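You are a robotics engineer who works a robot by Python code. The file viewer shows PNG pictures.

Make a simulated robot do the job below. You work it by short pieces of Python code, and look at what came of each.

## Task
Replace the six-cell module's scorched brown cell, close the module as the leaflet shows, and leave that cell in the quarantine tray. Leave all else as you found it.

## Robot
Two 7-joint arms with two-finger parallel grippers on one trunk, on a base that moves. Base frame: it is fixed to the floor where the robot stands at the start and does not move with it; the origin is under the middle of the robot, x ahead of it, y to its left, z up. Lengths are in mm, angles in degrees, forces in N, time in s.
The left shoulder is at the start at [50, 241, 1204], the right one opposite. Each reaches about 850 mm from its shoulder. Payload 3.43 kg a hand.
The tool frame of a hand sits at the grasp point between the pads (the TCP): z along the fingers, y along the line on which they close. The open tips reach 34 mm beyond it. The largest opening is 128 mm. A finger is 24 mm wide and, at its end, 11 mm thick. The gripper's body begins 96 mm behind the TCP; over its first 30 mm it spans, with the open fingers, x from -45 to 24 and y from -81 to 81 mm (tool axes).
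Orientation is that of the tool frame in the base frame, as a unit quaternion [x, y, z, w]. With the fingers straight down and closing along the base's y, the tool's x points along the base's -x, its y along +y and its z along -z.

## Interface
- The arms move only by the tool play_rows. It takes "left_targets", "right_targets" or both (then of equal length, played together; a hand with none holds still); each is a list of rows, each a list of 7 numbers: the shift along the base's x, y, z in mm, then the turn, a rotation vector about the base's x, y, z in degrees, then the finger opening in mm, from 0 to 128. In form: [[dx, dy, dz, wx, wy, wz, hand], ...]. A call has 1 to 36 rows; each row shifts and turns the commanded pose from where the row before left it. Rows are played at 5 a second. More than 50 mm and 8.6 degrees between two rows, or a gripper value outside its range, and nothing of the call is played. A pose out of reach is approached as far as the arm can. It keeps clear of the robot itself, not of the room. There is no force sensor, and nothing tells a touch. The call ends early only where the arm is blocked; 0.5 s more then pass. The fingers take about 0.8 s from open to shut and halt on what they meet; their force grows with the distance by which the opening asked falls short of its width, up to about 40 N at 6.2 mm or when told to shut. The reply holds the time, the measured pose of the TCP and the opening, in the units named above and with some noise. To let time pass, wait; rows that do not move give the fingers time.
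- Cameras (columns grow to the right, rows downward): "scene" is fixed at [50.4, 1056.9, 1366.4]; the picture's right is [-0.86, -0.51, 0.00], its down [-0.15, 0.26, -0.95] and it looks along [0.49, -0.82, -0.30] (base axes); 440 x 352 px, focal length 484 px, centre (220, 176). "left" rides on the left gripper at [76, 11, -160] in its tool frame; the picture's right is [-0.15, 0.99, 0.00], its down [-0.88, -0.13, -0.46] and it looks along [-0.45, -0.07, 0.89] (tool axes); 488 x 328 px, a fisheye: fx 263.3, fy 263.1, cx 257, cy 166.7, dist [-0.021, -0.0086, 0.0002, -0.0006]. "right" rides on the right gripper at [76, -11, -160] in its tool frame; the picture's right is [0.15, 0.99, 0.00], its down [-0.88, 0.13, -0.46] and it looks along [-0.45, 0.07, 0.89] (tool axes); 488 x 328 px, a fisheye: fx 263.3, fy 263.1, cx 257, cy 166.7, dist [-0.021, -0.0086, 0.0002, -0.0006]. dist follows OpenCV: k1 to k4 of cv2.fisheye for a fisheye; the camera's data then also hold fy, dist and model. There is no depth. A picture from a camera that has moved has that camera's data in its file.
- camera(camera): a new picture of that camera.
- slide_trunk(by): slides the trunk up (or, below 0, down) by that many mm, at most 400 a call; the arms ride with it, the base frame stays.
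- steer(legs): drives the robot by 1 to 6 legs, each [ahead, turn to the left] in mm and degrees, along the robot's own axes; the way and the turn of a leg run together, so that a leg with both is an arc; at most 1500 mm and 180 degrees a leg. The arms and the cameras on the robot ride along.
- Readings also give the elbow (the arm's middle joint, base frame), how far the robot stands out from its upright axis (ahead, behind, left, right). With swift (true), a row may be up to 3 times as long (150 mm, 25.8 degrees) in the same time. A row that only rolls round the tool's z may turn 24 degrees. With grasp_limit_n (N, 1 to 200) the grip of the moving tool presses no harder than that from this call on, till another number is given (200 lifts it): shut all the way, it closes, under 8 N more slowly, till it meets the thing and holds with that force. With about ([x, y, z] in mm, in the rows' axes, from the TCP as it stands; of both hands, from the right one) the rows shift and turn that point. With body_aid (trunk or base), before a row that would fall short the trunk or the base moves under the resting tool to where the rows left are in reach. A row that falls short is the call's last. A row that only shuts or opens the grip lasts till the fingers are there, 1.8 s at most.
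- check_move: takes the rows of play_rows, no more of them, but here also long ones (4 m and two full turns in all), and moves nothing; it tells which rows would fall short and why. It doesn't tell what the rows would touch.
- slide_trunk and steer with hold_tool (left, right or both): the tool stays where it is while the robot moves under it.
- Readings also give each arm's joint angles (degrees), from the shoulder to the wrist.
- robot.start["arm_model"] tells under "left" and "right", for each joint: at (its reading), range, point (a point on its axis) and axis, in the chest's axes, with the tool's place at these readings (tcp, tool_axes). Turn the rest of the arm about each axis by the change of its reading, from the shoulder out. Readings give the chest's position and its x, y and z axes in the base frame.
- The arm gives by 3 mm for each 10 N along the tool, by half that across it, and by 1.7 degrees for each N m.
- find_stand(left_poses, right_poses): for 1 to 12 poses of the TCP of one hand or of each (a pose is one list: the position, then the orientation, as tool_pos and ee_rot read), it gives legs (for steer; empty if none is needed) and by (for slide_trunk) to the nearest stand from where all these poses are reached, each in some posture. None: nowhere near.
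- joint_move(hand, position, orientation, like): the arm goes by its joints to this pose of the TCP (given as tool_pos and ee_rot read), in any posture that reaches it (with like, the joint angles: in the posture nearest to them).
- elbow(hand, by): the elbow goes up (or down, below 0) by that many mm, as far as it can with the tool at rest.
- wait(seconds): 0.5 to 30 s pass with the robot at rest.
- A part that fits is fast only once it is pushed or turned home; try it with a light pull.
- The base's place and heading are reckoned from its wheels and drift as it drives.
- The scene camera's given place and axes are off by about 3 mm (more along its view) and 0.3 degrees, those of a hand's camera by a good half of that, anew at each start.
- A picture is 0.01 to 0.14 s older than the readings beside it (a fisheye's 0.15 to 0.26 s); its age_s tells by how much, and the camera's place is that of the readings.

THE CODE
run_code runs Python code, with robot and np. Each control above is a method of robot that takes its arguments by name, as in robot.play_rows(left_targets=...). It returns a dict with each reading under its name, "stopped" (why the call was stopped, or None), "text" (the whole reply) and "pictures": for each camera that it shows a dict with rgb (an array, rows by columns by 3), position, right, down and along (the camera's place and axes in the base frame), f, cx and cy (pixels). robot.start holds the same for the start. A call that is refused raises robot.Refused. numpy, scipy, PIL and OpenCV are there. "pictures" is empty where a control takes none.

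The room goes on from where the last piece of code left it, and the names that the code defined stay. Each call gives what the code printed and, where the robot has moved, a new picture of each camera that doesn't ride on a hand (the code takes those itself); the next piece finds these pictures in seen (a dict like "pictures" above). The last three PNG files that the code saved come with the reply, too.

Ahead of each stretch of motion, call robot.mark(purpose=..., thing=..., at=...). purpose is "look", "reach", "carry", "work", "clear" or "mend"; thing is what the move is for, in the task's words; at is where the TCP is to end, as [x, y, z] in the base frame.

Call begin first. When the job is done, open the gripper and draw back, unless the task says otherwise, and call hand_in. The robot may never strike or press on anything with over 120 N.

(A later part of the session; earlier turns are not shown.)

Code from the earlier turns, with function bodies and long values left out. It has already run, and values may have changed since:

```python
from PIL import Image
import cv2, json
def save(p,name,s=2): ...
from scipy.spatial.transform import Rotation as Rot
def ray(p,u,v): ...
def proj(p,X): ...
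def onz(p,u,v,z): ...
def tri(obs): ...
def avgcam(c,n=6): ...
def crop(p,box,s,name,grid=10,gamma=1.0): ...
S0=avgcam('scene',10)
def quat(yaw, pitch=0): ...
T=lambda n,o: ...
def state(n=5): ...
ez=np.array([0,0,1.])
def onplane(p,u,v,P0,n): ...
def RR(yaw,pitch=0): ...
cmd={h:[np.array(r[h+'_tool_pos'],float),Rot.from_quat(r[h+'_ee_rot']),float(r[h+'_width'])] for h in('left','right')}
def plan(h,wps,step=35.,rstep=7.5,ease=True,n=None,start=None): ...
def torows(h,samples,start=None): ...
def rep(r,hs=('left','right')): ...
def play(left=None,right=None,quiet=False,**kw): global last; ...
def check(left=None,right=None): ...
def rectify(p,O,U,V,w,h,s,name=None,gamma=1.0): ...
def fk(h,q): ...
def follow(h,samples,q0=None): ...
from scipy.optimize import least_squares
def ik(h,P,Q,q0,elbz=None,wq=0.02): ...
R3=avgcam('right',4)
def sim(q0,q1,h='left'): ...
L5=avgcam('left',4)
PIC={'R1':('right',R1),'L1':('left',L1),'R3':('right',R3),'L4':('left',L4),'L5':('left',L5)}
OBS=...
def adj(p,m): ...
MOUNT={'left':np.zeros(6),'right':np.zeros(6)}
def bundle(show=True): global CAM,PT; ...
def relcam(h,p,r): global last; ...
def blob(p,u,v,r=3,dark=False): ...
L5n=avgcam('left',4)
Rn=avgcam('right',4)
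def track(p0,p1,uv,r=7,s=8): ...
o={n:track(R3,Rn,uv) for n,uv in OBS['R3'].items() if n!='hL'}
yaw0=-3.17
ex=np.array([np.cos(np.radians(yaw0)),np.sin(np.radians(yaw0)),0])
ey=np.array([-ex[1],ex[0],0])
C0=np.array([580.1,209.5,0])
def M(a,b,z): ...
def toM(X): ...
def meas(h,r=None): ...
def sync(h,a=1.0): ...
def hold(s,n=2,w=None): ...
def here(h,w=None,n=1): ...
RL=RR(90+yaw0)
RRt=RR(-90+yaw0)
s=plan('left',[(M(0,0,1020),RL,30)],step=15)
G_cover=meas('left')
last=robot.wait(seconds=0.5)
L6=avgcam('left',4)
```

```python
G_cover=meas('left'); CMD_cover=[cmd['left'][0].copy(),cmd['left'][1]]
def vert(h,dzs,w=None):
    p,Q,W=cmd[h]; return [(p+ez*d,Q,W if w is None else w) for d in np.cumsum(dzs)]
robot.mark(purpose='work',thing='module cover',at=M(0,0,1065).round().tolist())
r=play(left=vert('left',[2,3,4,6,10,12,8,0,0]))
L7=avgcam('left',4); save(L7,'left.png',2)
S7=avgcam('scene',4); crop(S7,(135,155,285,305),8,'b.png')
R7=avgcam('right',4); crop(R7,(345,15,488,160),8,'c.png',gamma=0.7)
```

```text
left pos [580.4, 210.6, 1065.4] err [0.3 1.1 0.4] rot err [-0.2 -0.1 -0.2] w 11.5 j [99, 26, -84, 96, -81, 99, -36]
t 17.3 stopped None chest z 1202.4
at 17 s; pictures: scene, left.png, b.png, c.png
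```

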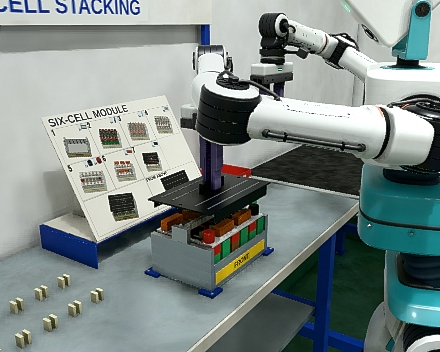

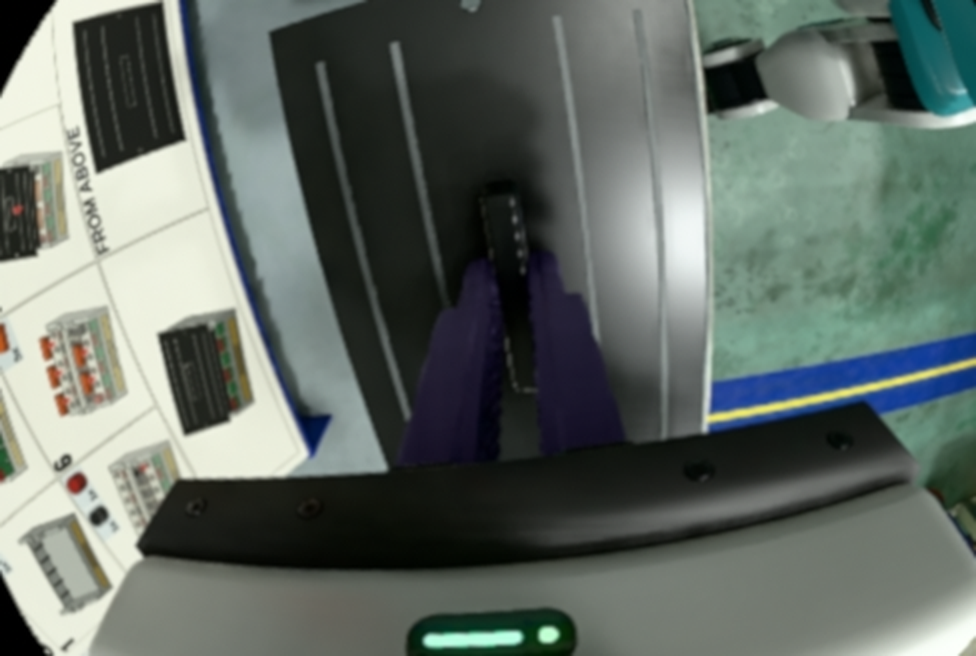

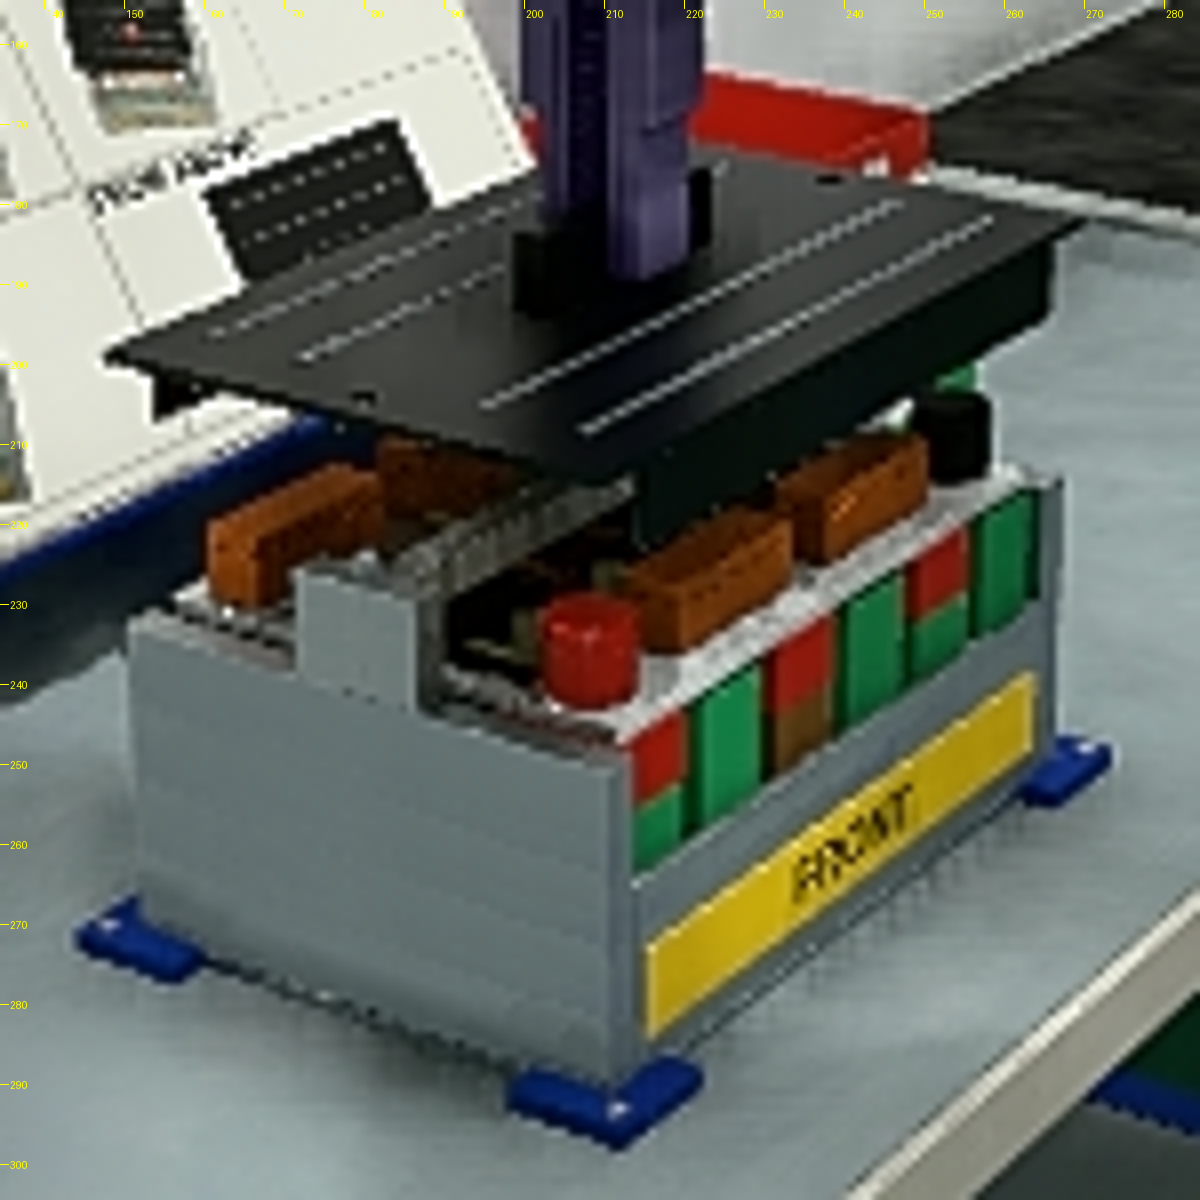

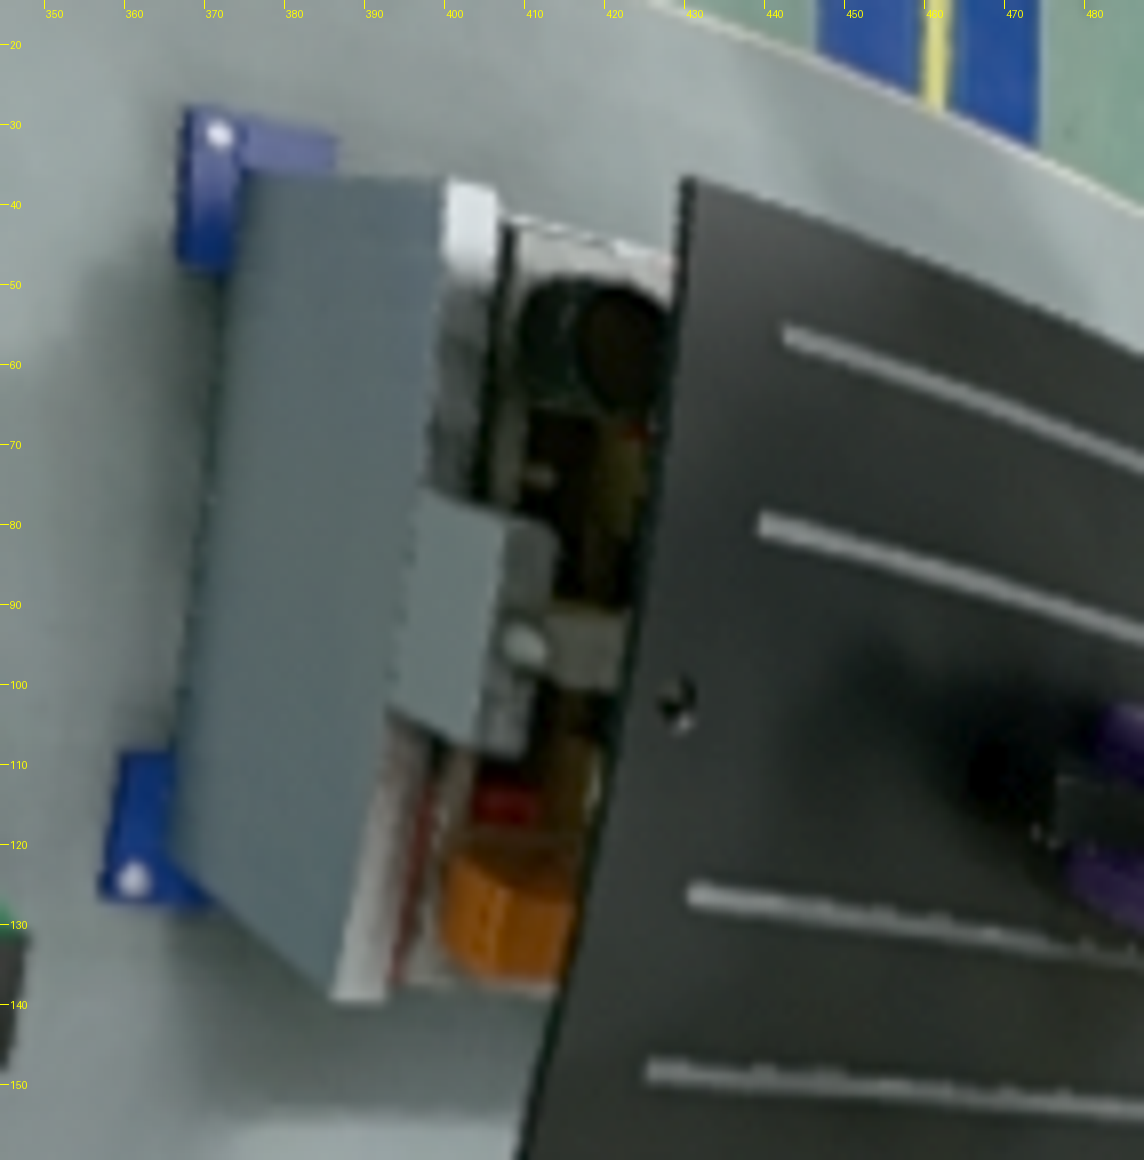

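```python
for k in ('R3','L5'): OBS[k].pop('hR',None); OBS[k].pop('hL',None)
bundle(False)
so=dict(FLs=(211.8,293.2),FRs=(270,248),pinR=(237.7,193.5),pinL=(180.5,223),s1L=(207,229.3),s1R=(257,200.6),s2L=(194.7,226.2),s2R=(247.2,197.5),s3L=(172.6,219.4),s4L=(161,216.4),s4R=(214.6,190.6),studP=(249.3,176.5))
def res(m):
    q=adj(S0,m); return np.r_[np.concatenate([(proj(q,PT[n])-np.add(uv,.5))/.5 for n,uv in so.items()]),m[:3]/5,m[3:]/.4]
SM=least_squares(res,np.zeros(6)).x; print(SM.round(2),(res(SM)[:-6]*.5).round(1))
SC=adj(S0,SM)
def sc(u,v,P0,n): return toM(onplane(SC,u+.5,v+.5,P0,n))
for a in (-74,-77,-80): print('skirt bottom',sc(214,223.3,M(a,0,0),ex),sc(265.5,194,M(a,0,0),ex))
print('plate corner',sc(208.5,213.5,M(-80,0,0),ex),sc(270.5,181.8,M(-80,0,0),ex))
print('housing foot', sc(180,281,M(0,116,0),ey),sc(180,281,M(0,120,0),ey))
for n,(u,v) in dict(r1=(63,288),r4=(96,303),r5=(74,316.3),r6=(49,331),r7=(21.5,348),stand_fl=(97.3,268.7),edge2=(186,351)).items(): print(n,sc(u,v,M(0,0,851),ez))
print([toM(onz(CAM['L4'],u/3,v/3,851)) for u,v in [(930,400),(945,650),(545,545),(570,620)]])
```

```text
[-3.47 -2.86 -7.25  0.33 -0.13 -0.17] [-0.2  0.4  0.2  0.1  0.1 -0.4  0.   0.1  0.2 -0.   0.5 -0.5  0.4 -0.3
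 -1.   0.2 -0.5 -0.  -0.3  0.3  0.3 -0.1  0.2  0.2]
skirt bottom [-74.   97.1 997.3] [ -74.  -113.   997.2]
skirt bottom [-77.  101.4 999.5] [ -77.  -107.4  999.4]
skirt bottom [ -80.   105.8 1001.7] [ -80.  -101.8 1001.7]
plate corner [ -80.   124.2 1028.3] [ -80.  -124.2 1025. ]
housing foot [4.000e-01 1.160e+02 8.544e+02] [ -2.8 120.  857.3]
r1 [186.3 269.9 851. ]
r4 [ 87.  270.7 851. ]
r5 [ 86.5 325.  851. ]
r6 [ 87.1 380.3 851. ]
r7 [ 85.7 436.6 851. ]
stand_fl [190.6 172.6 851. ]
edge2 [-148.3  287.3  851. ]
[array([-146. ,  191.4,  851. ]), array([-148.1,  369.5,  851. ]), array([ 93.9, 251.3, 851. ]), array([ 93.7, 309. , 851. ])]
at 17 s; pictures: none, as the robot has not moved
```

```python
robot.mark(purpose='carry',thing='module cover',at=M(-35,410,915).round().tolist())
sl=plan('left',[(M(-15,230,1060),),(M(-33,385,985),),(M(-35,410,925),)],step=40)
sl+= [(M(-35,410,z),RL,0) for z in (920,917,917,917)]
sr=here('right',n=3)+plan('right',[(M(-50,-35,1055),RRt,45)],step=35,rstep=8)
check(left=sl); check(right=sr)
r=play(left=sl,right=hold(sr,2))
L8=avgcam('left',4); save(L8,'left.png',2)
R8=avgcam('right',4); save(R8,'right.png',3)
```

```text
every row is in reach
right hand would fall short: row 12, 13, 14, 15 (row 12: the arm would meet the other arm; short by 5.0 mm and 1.0 degrees; no clear posture reaches the last pose from here; it does with the base 100.0 mm ahead and 0.0 to the left; it does with the tool turned by [10.0, -11.0, 0.0] degrees about the base axes; with body_aid the robot looks for a place from which the rows are in reach)
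left pos [567.0, 622.1, 915.4] err [-0.8  1.3 -1.6] rot err [-0.2 -0.1 -0.2] w 11.5 j [82, 56, -87, 60, -92, 85, -103]
right pos [527.2, 177.9, 1056.0] err [-1.   0.6  1. ] rot err [-0.4  0.3  0.1] w 45.0 j [115, 1, -102, 88, -64, 81, 9]
t 20.8 stopped None chest z 1203.7
at 21 s; pictures: scene, left.png, right.png
```

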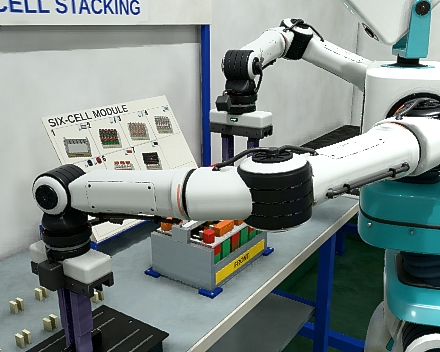

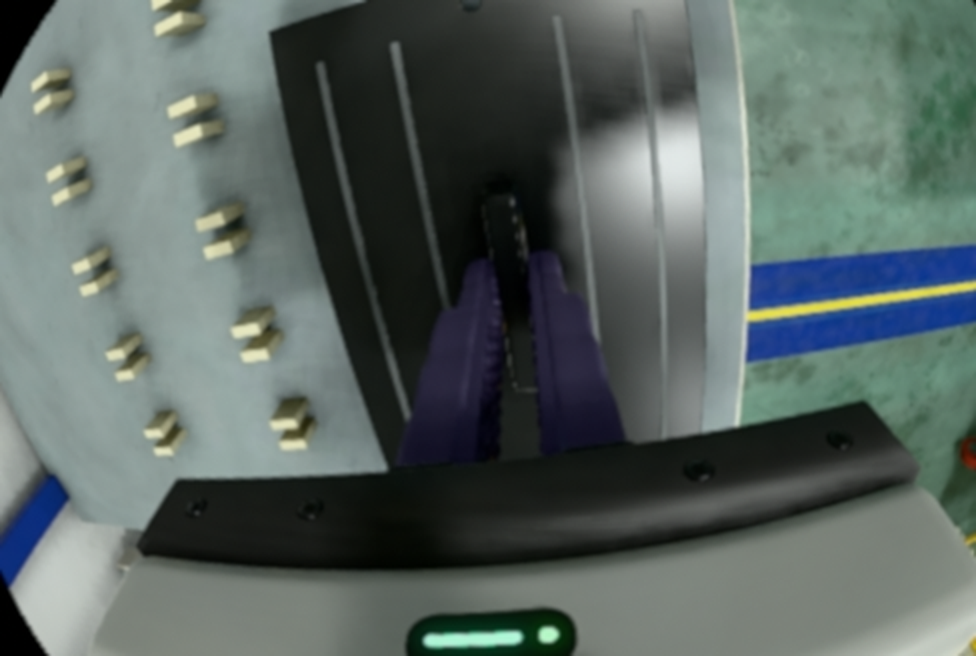

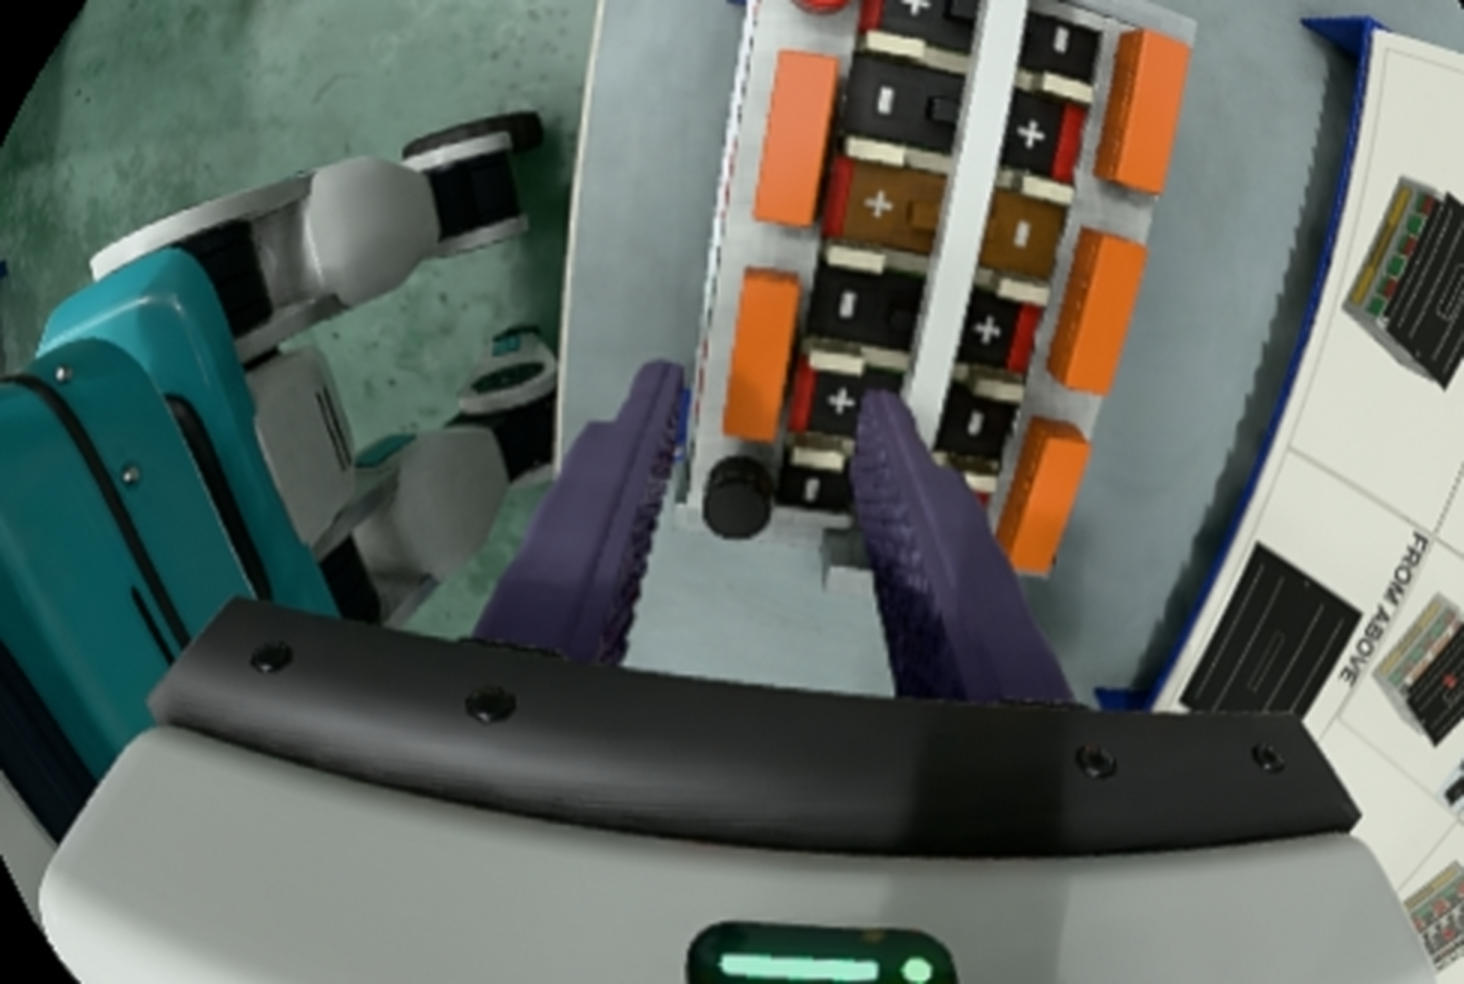

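```python
L8=avgcam('left',4)
r=play(left=vert('left',[-1.5,-1,0]))
print(meas('left')[0])
crop(R8,(225,0,405,100),8,'a.png',gamma=0.8)
crop(R8,(215,85,395,205),8,'b.png',gamma=0.8)
```

```text
left pos [567.9, 622.0, 915.7] err [0.1 1.2 1.2] rot err [-0.3 -0.2 -0.2] w 11.5 j [82, 56, -87, 60, -92, 85, -103]
t 21.5 stopped None chest z 1203.8
[566.84961392 622.10357316 915.13600092]
at 22 s; pictures: scene, a.png, b.png
```

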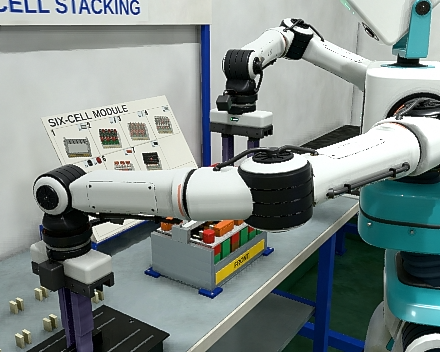

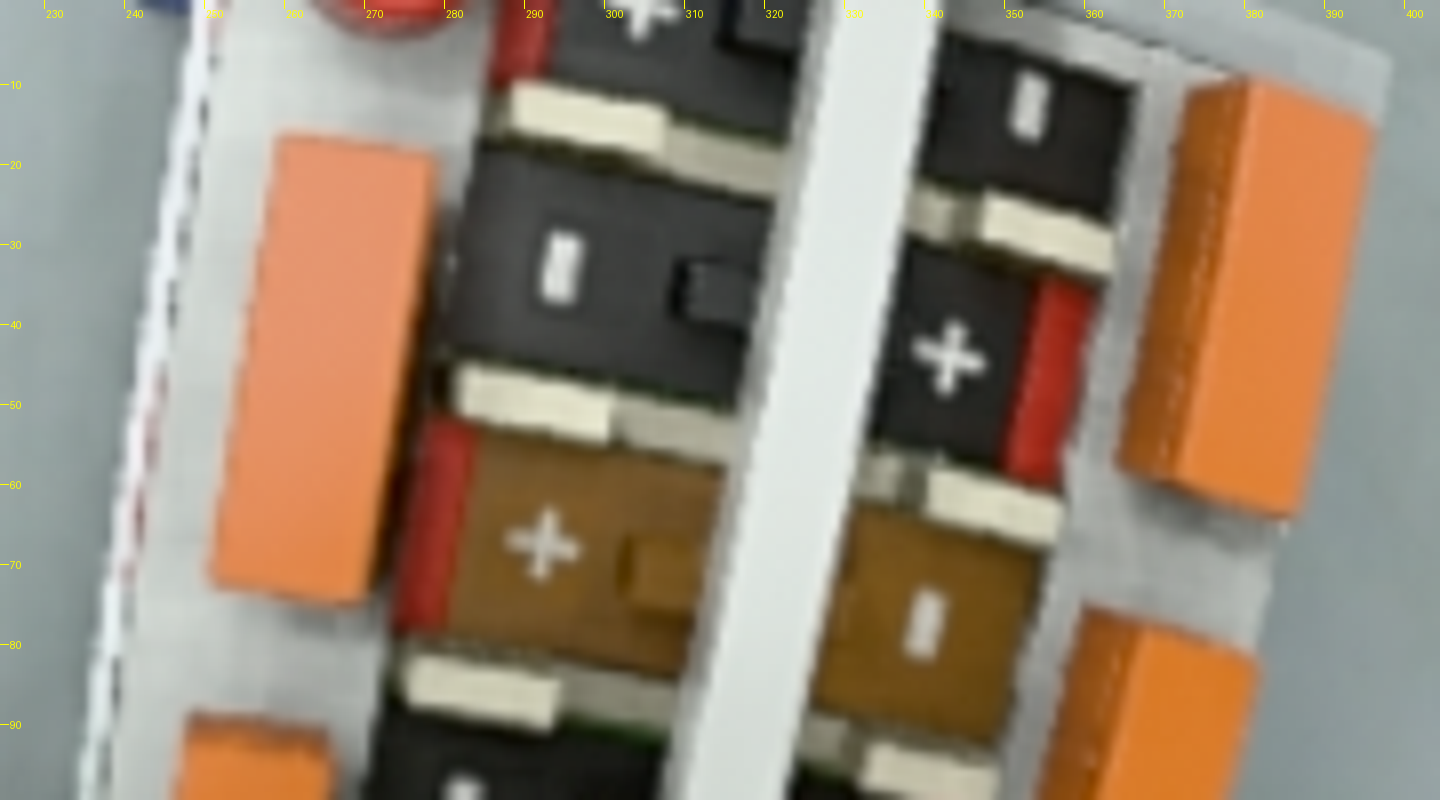

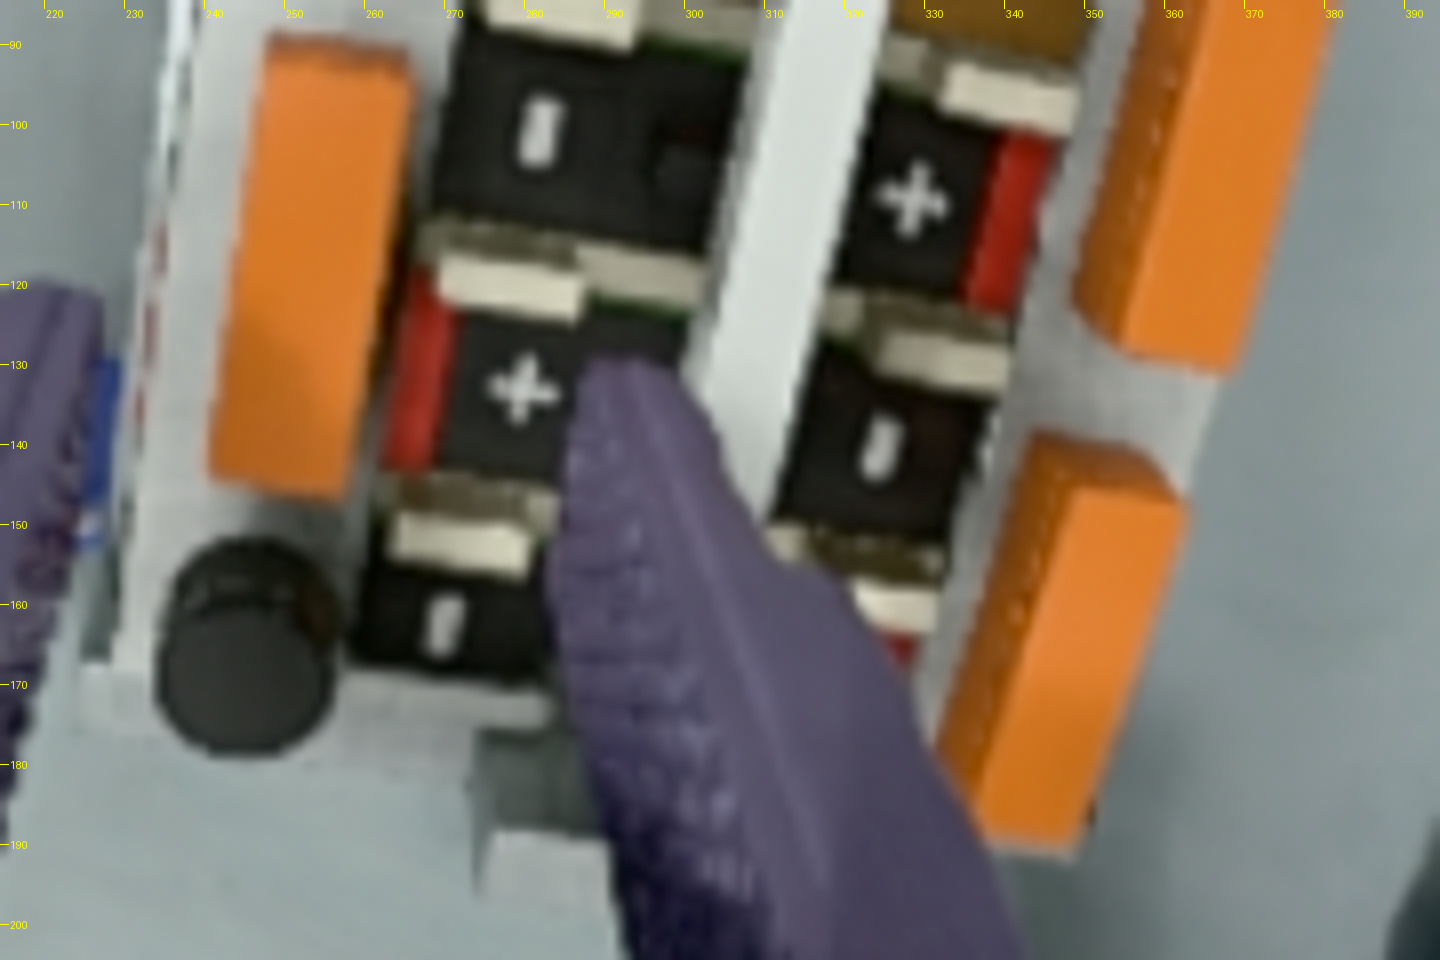

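```python
PARK={'cover':meas('left')}; PARKCMD={'cover':[cmd['left'][0]+ez*1.0,cmd['left'][1]]}
def cal(h,p): return adj(p,MOUNT[h])
R8c=cal('right',R8); R7c=cal('right',R7)
def TM(n,o):
    X,e=tri(o); print(n,toM(X),[x.tolist() for x in e]); return X
S7c=adj(S7,SM)
TM('FR bar: front-left top',[(R8c,247,91.5),(S7c,238+.5,217.3+.5)])
TM('FR bar: front-right top',[(R8c,240.3,144.5),(S7c,250.5+.5,209.5+.5)])
TM('FL bar: front-left top',[(R8c,259,16.3),(S7c,219.3+.5,228+.5)])
TM('FL bar: front-right top',[(R8c,250.3,72.7),(S7c,233.5+.5,219.5+.5)])
TM('black cap top',[(R8c,245,169),(S7c,253.5+.5,205+.5),(R7c,423.3,58)])
TM('BL bar back-left top',[(R8c,396.5,15),(S7c,160.5+.5,219.8+.5)])
for n,(u,v) in dict(m2=(294.8,33),p3=(292.4,67.6),m4=(282,100.8),p5=(279.8,133),m6=(270,162.7),m1b=(353.2,12.5),p2b=(343,44),m3b=(340.3,77.3),p4b=(328.5,109.5),m5b=(324.8,140.5)).items():
    print(n,toM(onz(R8c,u,v,943)))
tops=dict(FL=[(259,16.3),(279.3,18.7),(270,75),(250.3,72.7)],FR=[(247,91.5),(266.3,94),(257.5,147),(240.3,144.5)],BL=[(381,9.3),(396.5,15),(386.8,64.3),(371.3,60.8)],BM=[(366,77.3),(382,82),(369,131.3),(354.7,129)],BR=[(349.3,144.5),(363,147),(348.7,190.3),(336.3,188.8)])
for z in (970,975):
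  for n,c in tops.items():
    X=np.array([toM(onz(R8c,u,v,z)) for u,v in c]); print(z,n,X[:,:2].mean(0).round(1),X[:,:2].tolist())
  print('cap',toM(onz(R8c,245,169,z)),toM(onz(R8c,234,168,z)),toM(onz(R8c,256,170,z)))
print('bar',[toM(onz(R8c,u,v,z)) for z in (970,975) for u,v in [(329,2),(341.7,2),(310.3,88),(325,88)]])
```

```text
FR bar: front-left top [-65.5  -6.4 973.1] [[-0.2, 0.1], [-0.1, 0.0]]
FR bar: front-right top [-65.1 -60.2 973.7] [[-0.3, 0.2], [-0.2, 0.0]]
FL bar: front-left top [-65.   65.  973.4] [[-0.1, 0.0], [-0.0, -0.0]]
FL bar: front-right top [-65.2  11.6 974. ] [[-0.4, 0.2], [-0.2, 0.0]]
black cap top [-56.1 -88.7 972.4] [[0.4, 1.4], [-0.2, 0.5], [0.6, -0.4]]
BL bar back-left top [ 62.7 100.6 974.2] [[-0.6, 0.1], [-0.2, -0.1]]
m2 [-27.5  56.7 943. ]
p3 [-23.7  20.3 943. ]
m4 [-28.1 -16.6 943. ]
p5 [-24.  -52.8 943. ]
m6 [-28.5 -90.4 943. ]
m1b [ 28.9  94.  943. ]
p2b [ 24.1  56.7 943. ]
m3b [ 28.6  20.6 943. ]
p4b [ 23.7 -17.  943. ]
m5b [ 28.3 -53.2 943. ]
970 FL [-55.8  38.7] [[-65.0, 65.3], [-46.8, 66.0], [-46.7, 12.0], [-64.9, 11.4]]
970 FR [-56.2 -34.2] [[-65.4, -6.9], [-47.2, -6.6], [-47.3, -61.6], [-64.8, -61.5]]
970 BL [56.5 74.6] [[47.6, 101.7], [65.6, 102.0], [65.3, 48.1], [47.5, 46.7]]
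970 BM [55.8  1.8] [[45.8, 29.1], [64.5, 28.9], [65.0, -25.1], [48.0, -25.8]]
970 BR [ 55.8 -71. ] [[47.0, -43.5], [63.6, -43.5], [64.2, -98.4], [48.4, -98.4]]
cap [-56.6 -88.4 970. ] [-68.2 -89.  970. ] [-45.  -87.9 970. ]
975 FL [-56.   38.8] [[-64.9, 64.9], [-47.1, 65.6], [-47.1, 12.6], [-64.9, 12.0]]
975 FR [-56.4 -32.6] [[-65.4, -5.9], [-47.6, -5.6], [-47.7, -59.5], [-64.8, -59.3]]
975 BL [54.1 73.9] [[45.3, 100.4], [63.0, 100.8], [62.7, 47.9], [45.3, 46.6]]
975 BM [53.4  2.6] [[43.6, 29.3], [61.9, 29.2], [62.4, -23.7], [45.8, -24.4]]
975 BR [ 53.4 -68.6] [[44.8, -41.7], [61.1, -41.8], [61.6, -95.5], [46.1, -95.5]]
cap [-56.7 -85.8 975. ] [-68.1 -86.3 975. ] [-45.4 -85.2 975. ]
bar [array([ -4.8,  92.5, 970. ]), array([  7.,  96., 970.]), array([ -7.3,   6.3, 970. ]), array([  6.8,   9.2, 970. ]), array([ -6. ,  91.5, 975. ]), array([  5.6,  94.9, 975. ]), array([ -8.4,   7.1, 975. ]), array([  5.4,   9.8, 975. ])]
at 22 s; pictures: none, as the robot has not moved
```

```python
for z in (945,950,955,960):
    print(z,[toM(onz(R8c,u,v,z))[:2].tolist() for u,v in [(298,14.2),(291,50),(285,85.7),(278.3,120.5),(272,153),(355.5,28.7),(348.7,62.7),(340.7,97),(332.5,129.7)]])
    print('   ',[toM(onz(R8c,u,v,z))[:2].tolist() for u,v in [(281.5,48.5),(301,51.5),(340.3,61),(357,64.5)]])
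print('busbar bottom',sc(219.3,236.3,M(-64.5,0,0),ex),sc(233.5,227,M(-64.5,0,0),ex),'top',sc(219.3,228,M(-64.5,0,0),ex))
print('carrier edge',sc(230,233.5,M(-74,0,0),ex))
crop(S7,(175,205,245,255),16,'a.png',gamma=0.7,grid=5)
```

```text
945 [[-27.8, 76.9], [-28.5, 38.3], [-28.1, 0.3], [-28.4, -38.3], [-28.6, -77.1], [33.8, 76.7], [33.7, 38.4], [33.3, -0.2], [33.3, -38.4]]
    [[-38.2, 38.1], [-18.3, 38.7], [24.2, 37.9], [43.3, 38.8]]
950 [[-28.4, 76.2], [-29.2, 38.4], [-28.8, 1.1], [-29.1, -36.8], [-29.3, -74.8], [32.0, 76.0], [31.9, 38.5], [31.5, 0.5], [31.5, -36.9]]
    [[-38.6, 38.2], [-19.1, 38.8], [22.6, 38.0], [41.3, 38.9]]
955 [[-29.1, 75.6], [-29.8, 38.4], [-29.4, 1.8], [-29.7, -35.3], [-29.9, -72.6], [30.2, 75.4], [30.1, 38.5], [29.8, 1.3], [29.7, -35.4]]
    [[-39.1, 38.2], [-20.0, 38.8], [21.0, 38.1], [39.4, 38.9]]
960 [[-29.7, 74.9], [-30.4, 38.5], [-30.0, 2.6], [-30.3, -33.8], [-30.5, -70.4], [28.4, 74.7], [28.3, 38.6], [28.0, 2.1], [27.9, -33.9]]
    [[-39.5, 38.3], [-20.8, 38.9], [19.4, 38.2], [37.4, 39.0]]
busbar bottom [-64.5  64.2 954.5] [-64.5   9.5 955.8] top [-64.5  64.2 973.1]
carrier edge [-74.   38.1 953.5]
at 22 s; pictures: a.png
```

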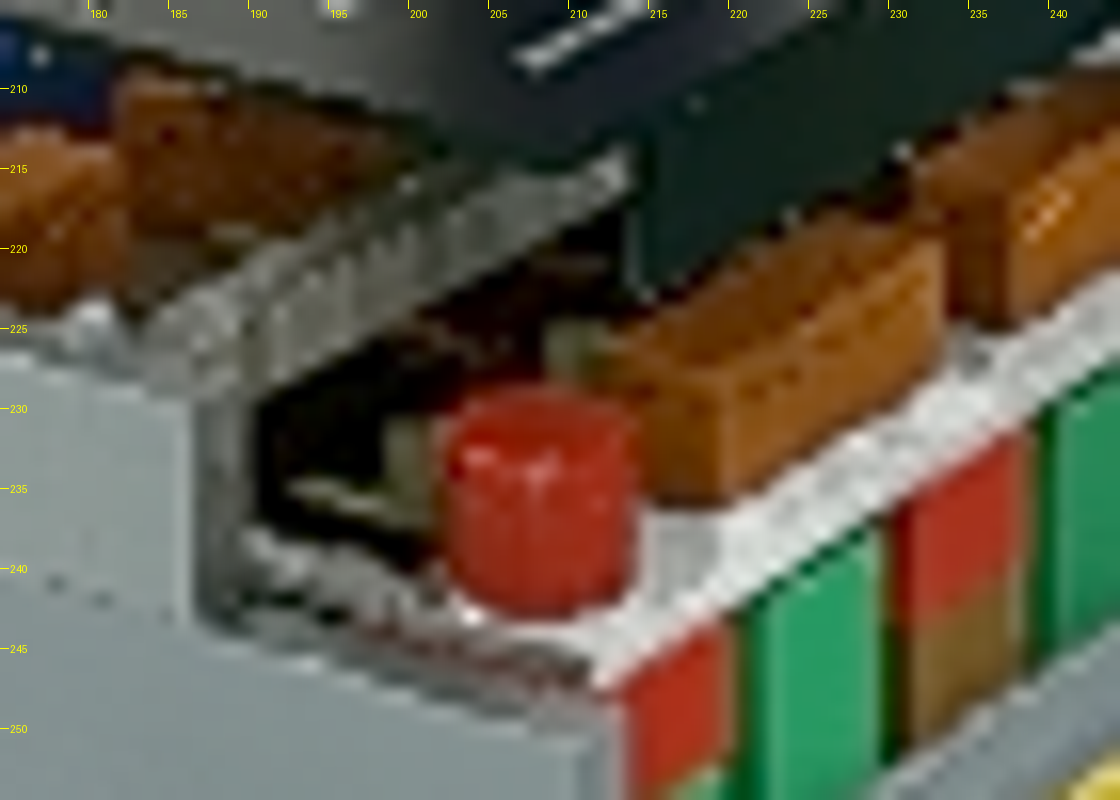

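```python
robot.mark(purpose='clear',thing='module cover',at=M(-35,410,975).round().tolist())
r=play(left=here('left',34,2)+vert('left',[8,20,22,10],34),quiet=True)
sync('right')
SITE=dict(FR=(-55.8,-36),BM=(55.3,0.5),BR=(55.3,-72.5),capK=(-55.8,-90.8),FL=(-55.6,36.5),BL=(55.5,73),capR=(-55.6,91.3))
ZG=994
robot.mark(purpose='reach',thing='front right busbar',at=M(*SITE['FR'],ZG).round().tolist())
s=plan('right',[(M(*SITE['FR'],1018),RRt,32),(M(*SITE['FR'],ZG),RRt,32)],step=16)
r=play(right=hold(s,2))
R9=avgcam('right',4); save(R9,'right.png',3); print(toM(meas('right')[0]))
```

```text
right pos [522.6, 176.6, 992.4] err [ 0.2 -0.  -1.6] rot err [ 0.2 -0.  -0.1] w 32.0 j [110, 1, -107, 92, -70, 74, 13]
t 25.2 stopped None chest z 1203.7
[-56.1 -36.3 992.7]
at 25 s; pictures: scene, right.png
```

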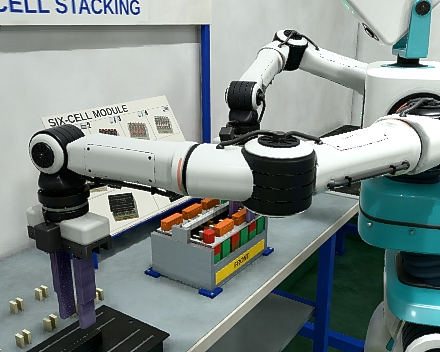

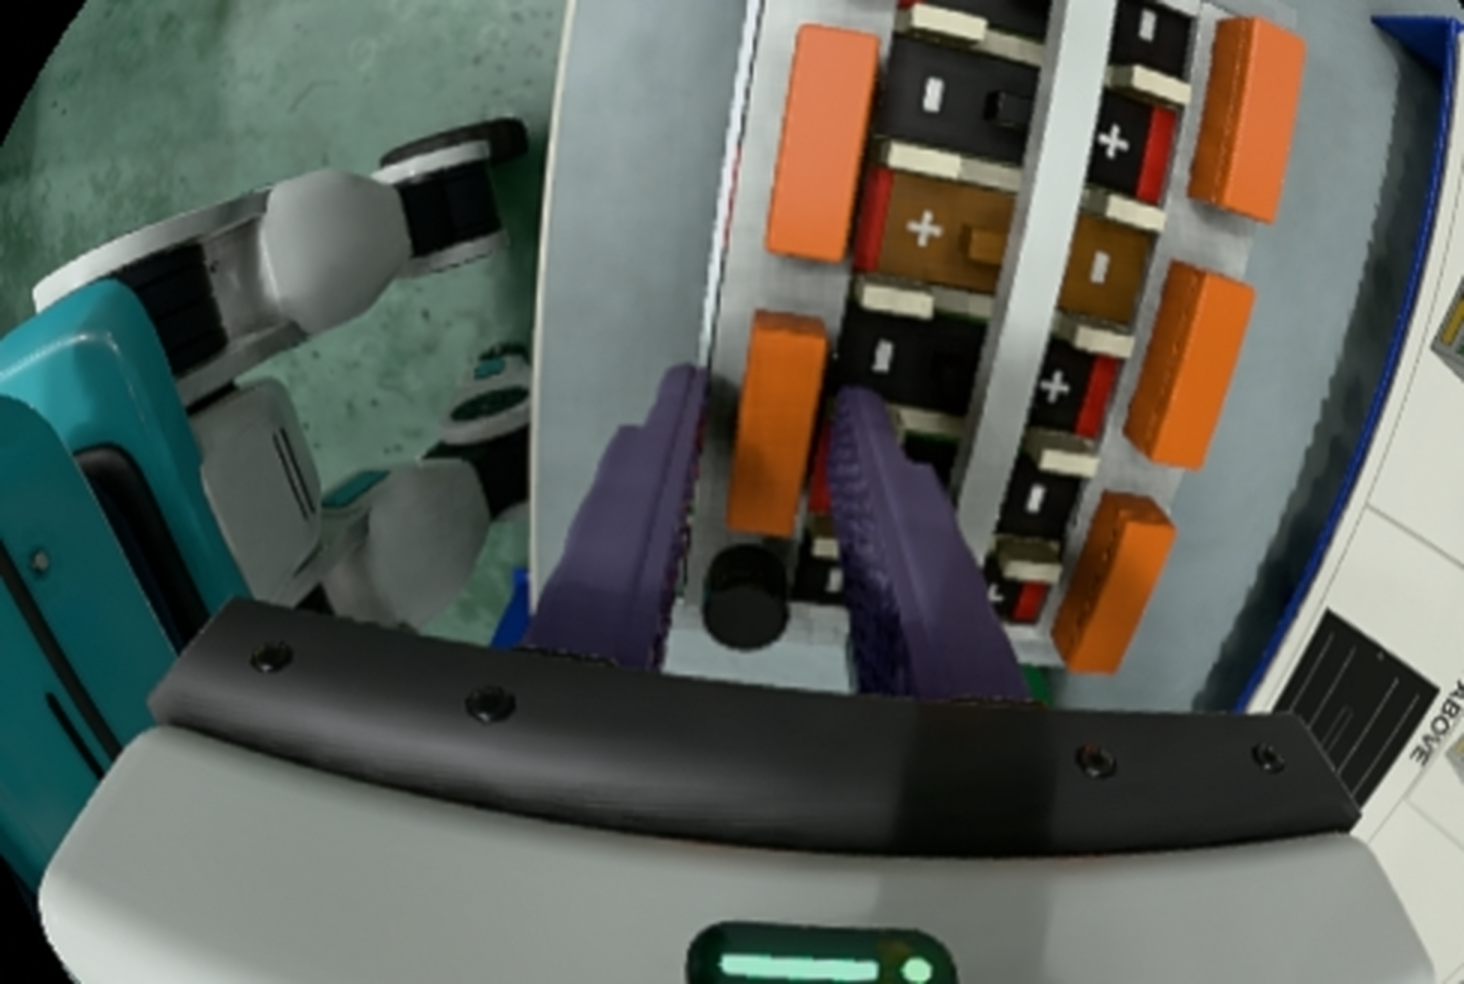

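```python
HOME={};REF={};HELD={};WID={}
def grip(h,name):
    r=play(**{h:here(h,0,3)},quiet=True)
    HOME[name]=meas(h); WID[name]=r[h+'_width']; REF[name]=avgcam(h,3)
    print(name,'gripped',WID[name],'at',toM(HOME[name][0]),'cmd',toM(cmd[h][0]),'rot',(HOME[name][1]*cmd[h][1].inv()).as_rotvec(degrees=True).round(2))
grip('right','FR')
robot.mark(purpose='work',thing='front right busbar',at=M(*SITE['FR'],ZG+40).round().tolist())
r=play(right=vert('right',[2,3,4,6,10,10,5,0,0]))
HELD['FR']=avgcam('right',3)
def pair(a,b,box,s,name,gamma=0.8):
    A=crop(a,box,s,'_t.jpg',gamma=gamma); B=crop(b,box,s,'_t.jpg',gamma=gamma)
    im=Image.new('RGB',(A.width*2+6,A.height)); im.paste(A,(0,0)); im.paste(B,(A.width+6,0)); im.save(name)
pair(REF['FR'],HELD['FR'],(200,60,320,220),6,'a.png')
```

```text
FR gripped 16.8 at [-54.9 -36.7 993.1] cmd [-55.8 -36.  994. ] rot [ 0.15 -0.17 -0.04]
right pos [523.3, 176.7, 1033.4] err [ 0.9  0.1 -0.6] rot err [ 0.2 -0.  -0.1] w 16.8 j [114, 1, -103, 91, -66, 78, 12]
t 28.3 stopped None chest z 1203.7
at 28 s; pictures: scene, a.png
```

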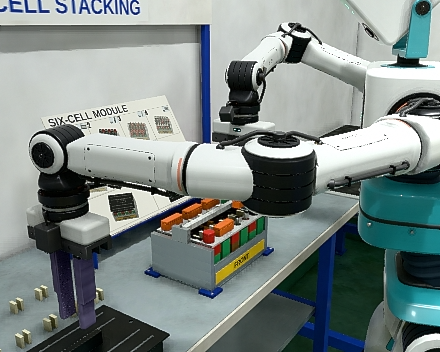

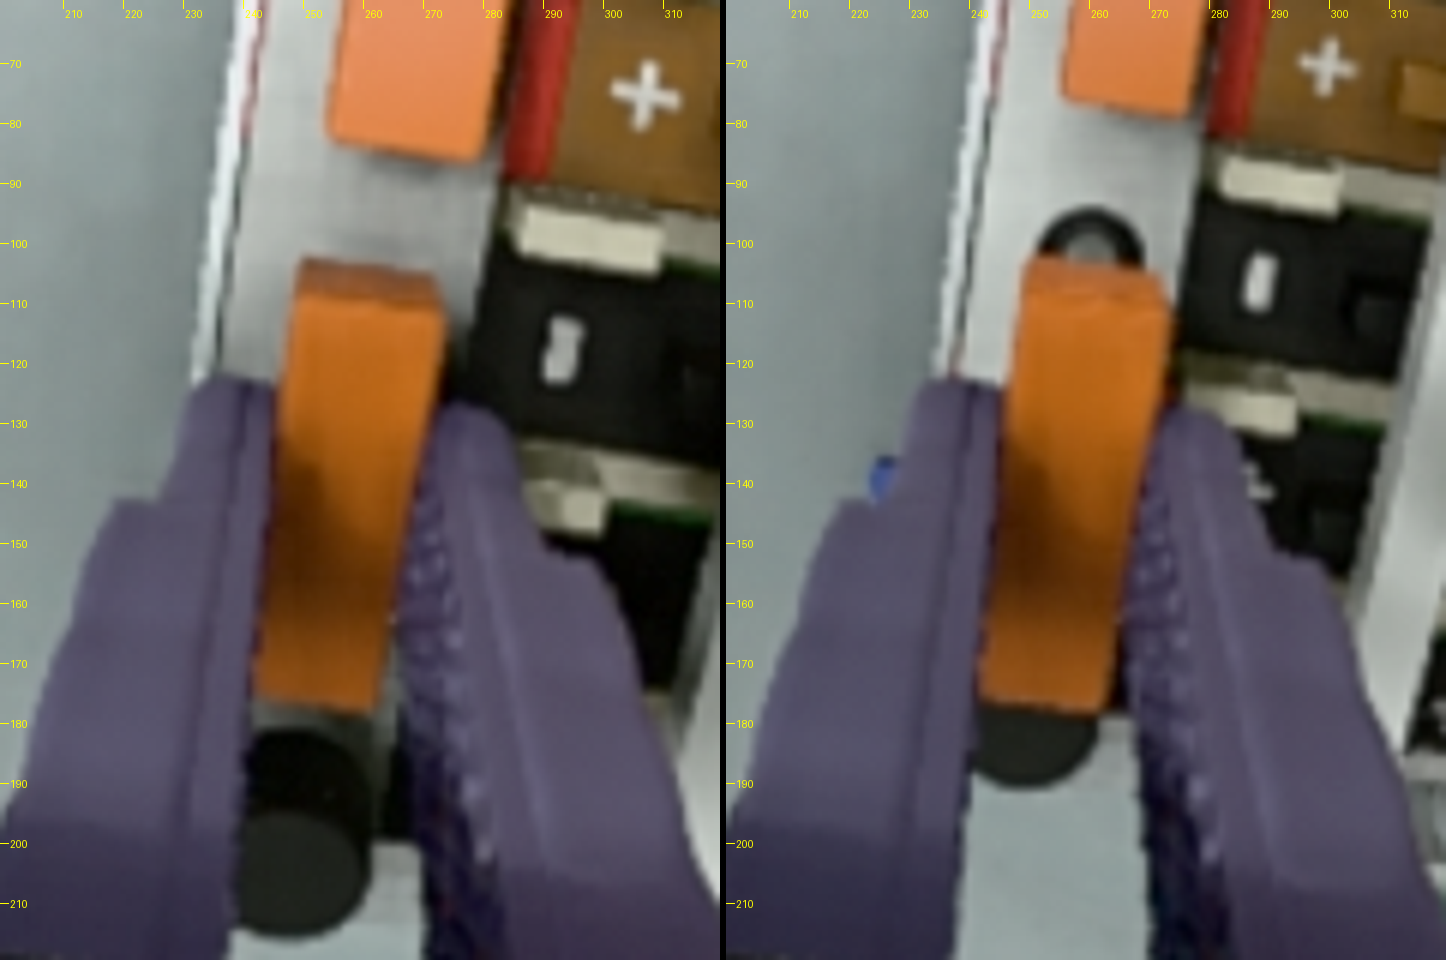

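```python
PSITE=dict(FR=(-85,-215),BM=(-30,-215),BR=(25,-215),capK=(-85,-280),FL=(-85,230),BL=(-30,230),capR=(25,230))
def touch(h,z_from,maxn=4,dz=1.5):
    for i in range(maxn):
        z0=meas(h)[0][2]
        play(**{h:vert(h,[-dz,0])},quiet=True)
        z1=meas(h)[0][2]; print('   cmd',cmd[h][0][2].round(1),'z',z1.round(2))
        if z0-z1<dz*0.45 and z1-cmd[h][0][2]>0.2: return True
    return False
a,b=PSITE['FR']
robot.mark(purpose='carry',thing='front right busbar',at=M(a,b,890).round().tolist())
s=plan('right',[(M(-72,-150,1028),),(M(a,b+4,955),),(M(a,b,899),)],step=38)+[(M(a,b,z),RRt,0) for z in (894,892,892)]
r=play(right=s); print(toM(meas('right')[0]))
print(touch('right',892))
R10=avgcam('right',3); save(R10,'right.png',2)
```

```text
right pos [482.9, -1.6, 891.7] err [-0.4 -1.1 -0.3] rot err [ 0.2 -0.  -0.1] w 16.8 j [107, 26, -123, 129, -94, 61, 28]
t 30.8 stopped None chest z 1203.8
[ -85.1 -215.4  892.2]
   cmd 890.5 z 892.2
True
at 31 s; pictures: scene, right.png
```

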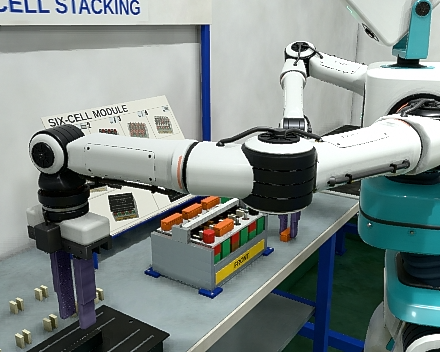

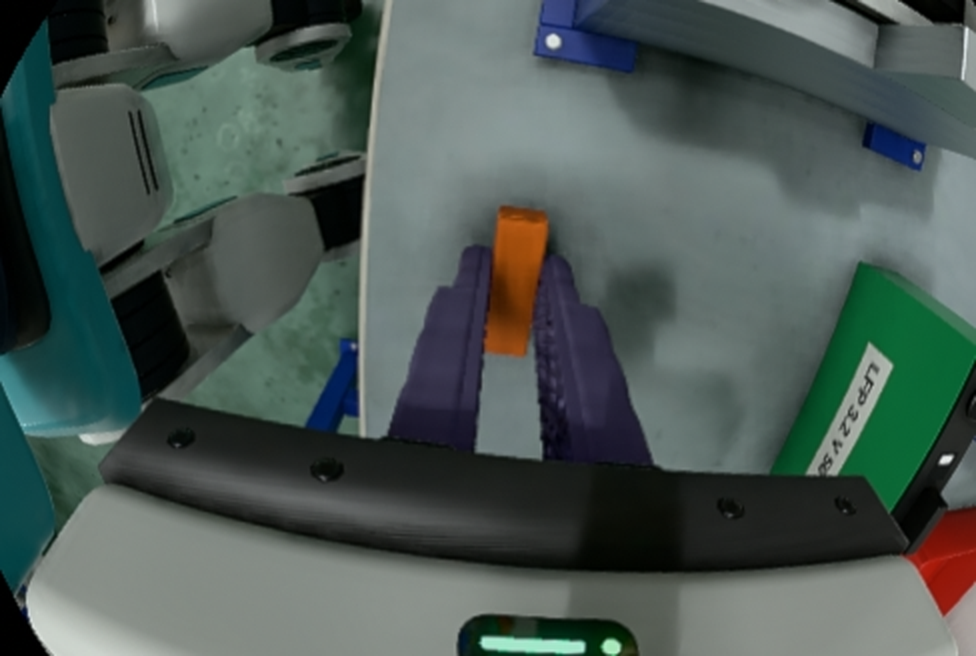

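```python
PREF={}
def release(h,name,w=32):
    PARK[name]=meas(h); PARKCMD[name]=[cmd[h][0].copy(),cmd[h][1]]; PREF[name]=avgcam(h,2)
    robot.mark(purpose='clear',thing=NAME[name],at=(cmd[h][0]+ez*30).round().tolist())
    play(**{h:here(h,w,2)},quiet=True)
NAME=dict(FR='front right busbar',BM='back middle busbar',BR='back right busbar',capK='black terminal cap',FL='front left busbar',BL='back left busbar',capR='red terminal cap',cover='module cover',carrier='carrier')
ORI={'left':RL,'right':RRt}
def to_module(h,name,z=ZG,w=32,corr=(0,0)):
    a0,b0,z0=toM(cmd[h][0]); a,b=np.add(SITE[name],corr); sg=np.sign(b0)
    robot.mark(purpose='reach',thing=NAME[name],at=M(a,b,z).round().tolist())
    wp=[(M(a0,b0,z0+32),ORI[h],w),(M(a0+(a-a0)*.3,sg*165,1020),),(M(a,b+sg*10,1030),),(M(a,b,z+14),)]
    s=plan(h,wp,step=40)+[(M(a,b,zz),ORI[h],w) for zz in (z+5,z,z,z)]
    r=play(**{h:s},quiet=True); print(name,'at',toM(meas(h)[0]),r['stopped'])
release('right','FR')
to_module('right','BM',corr=(0.5,0))
R11=avgcam('right',3); save(R11,'right.png',3)
```

```text
BM at [ 5.600e+01 -8.000e-01  9.952e+02] None
at 36 s; pictures: scene, right.png
```

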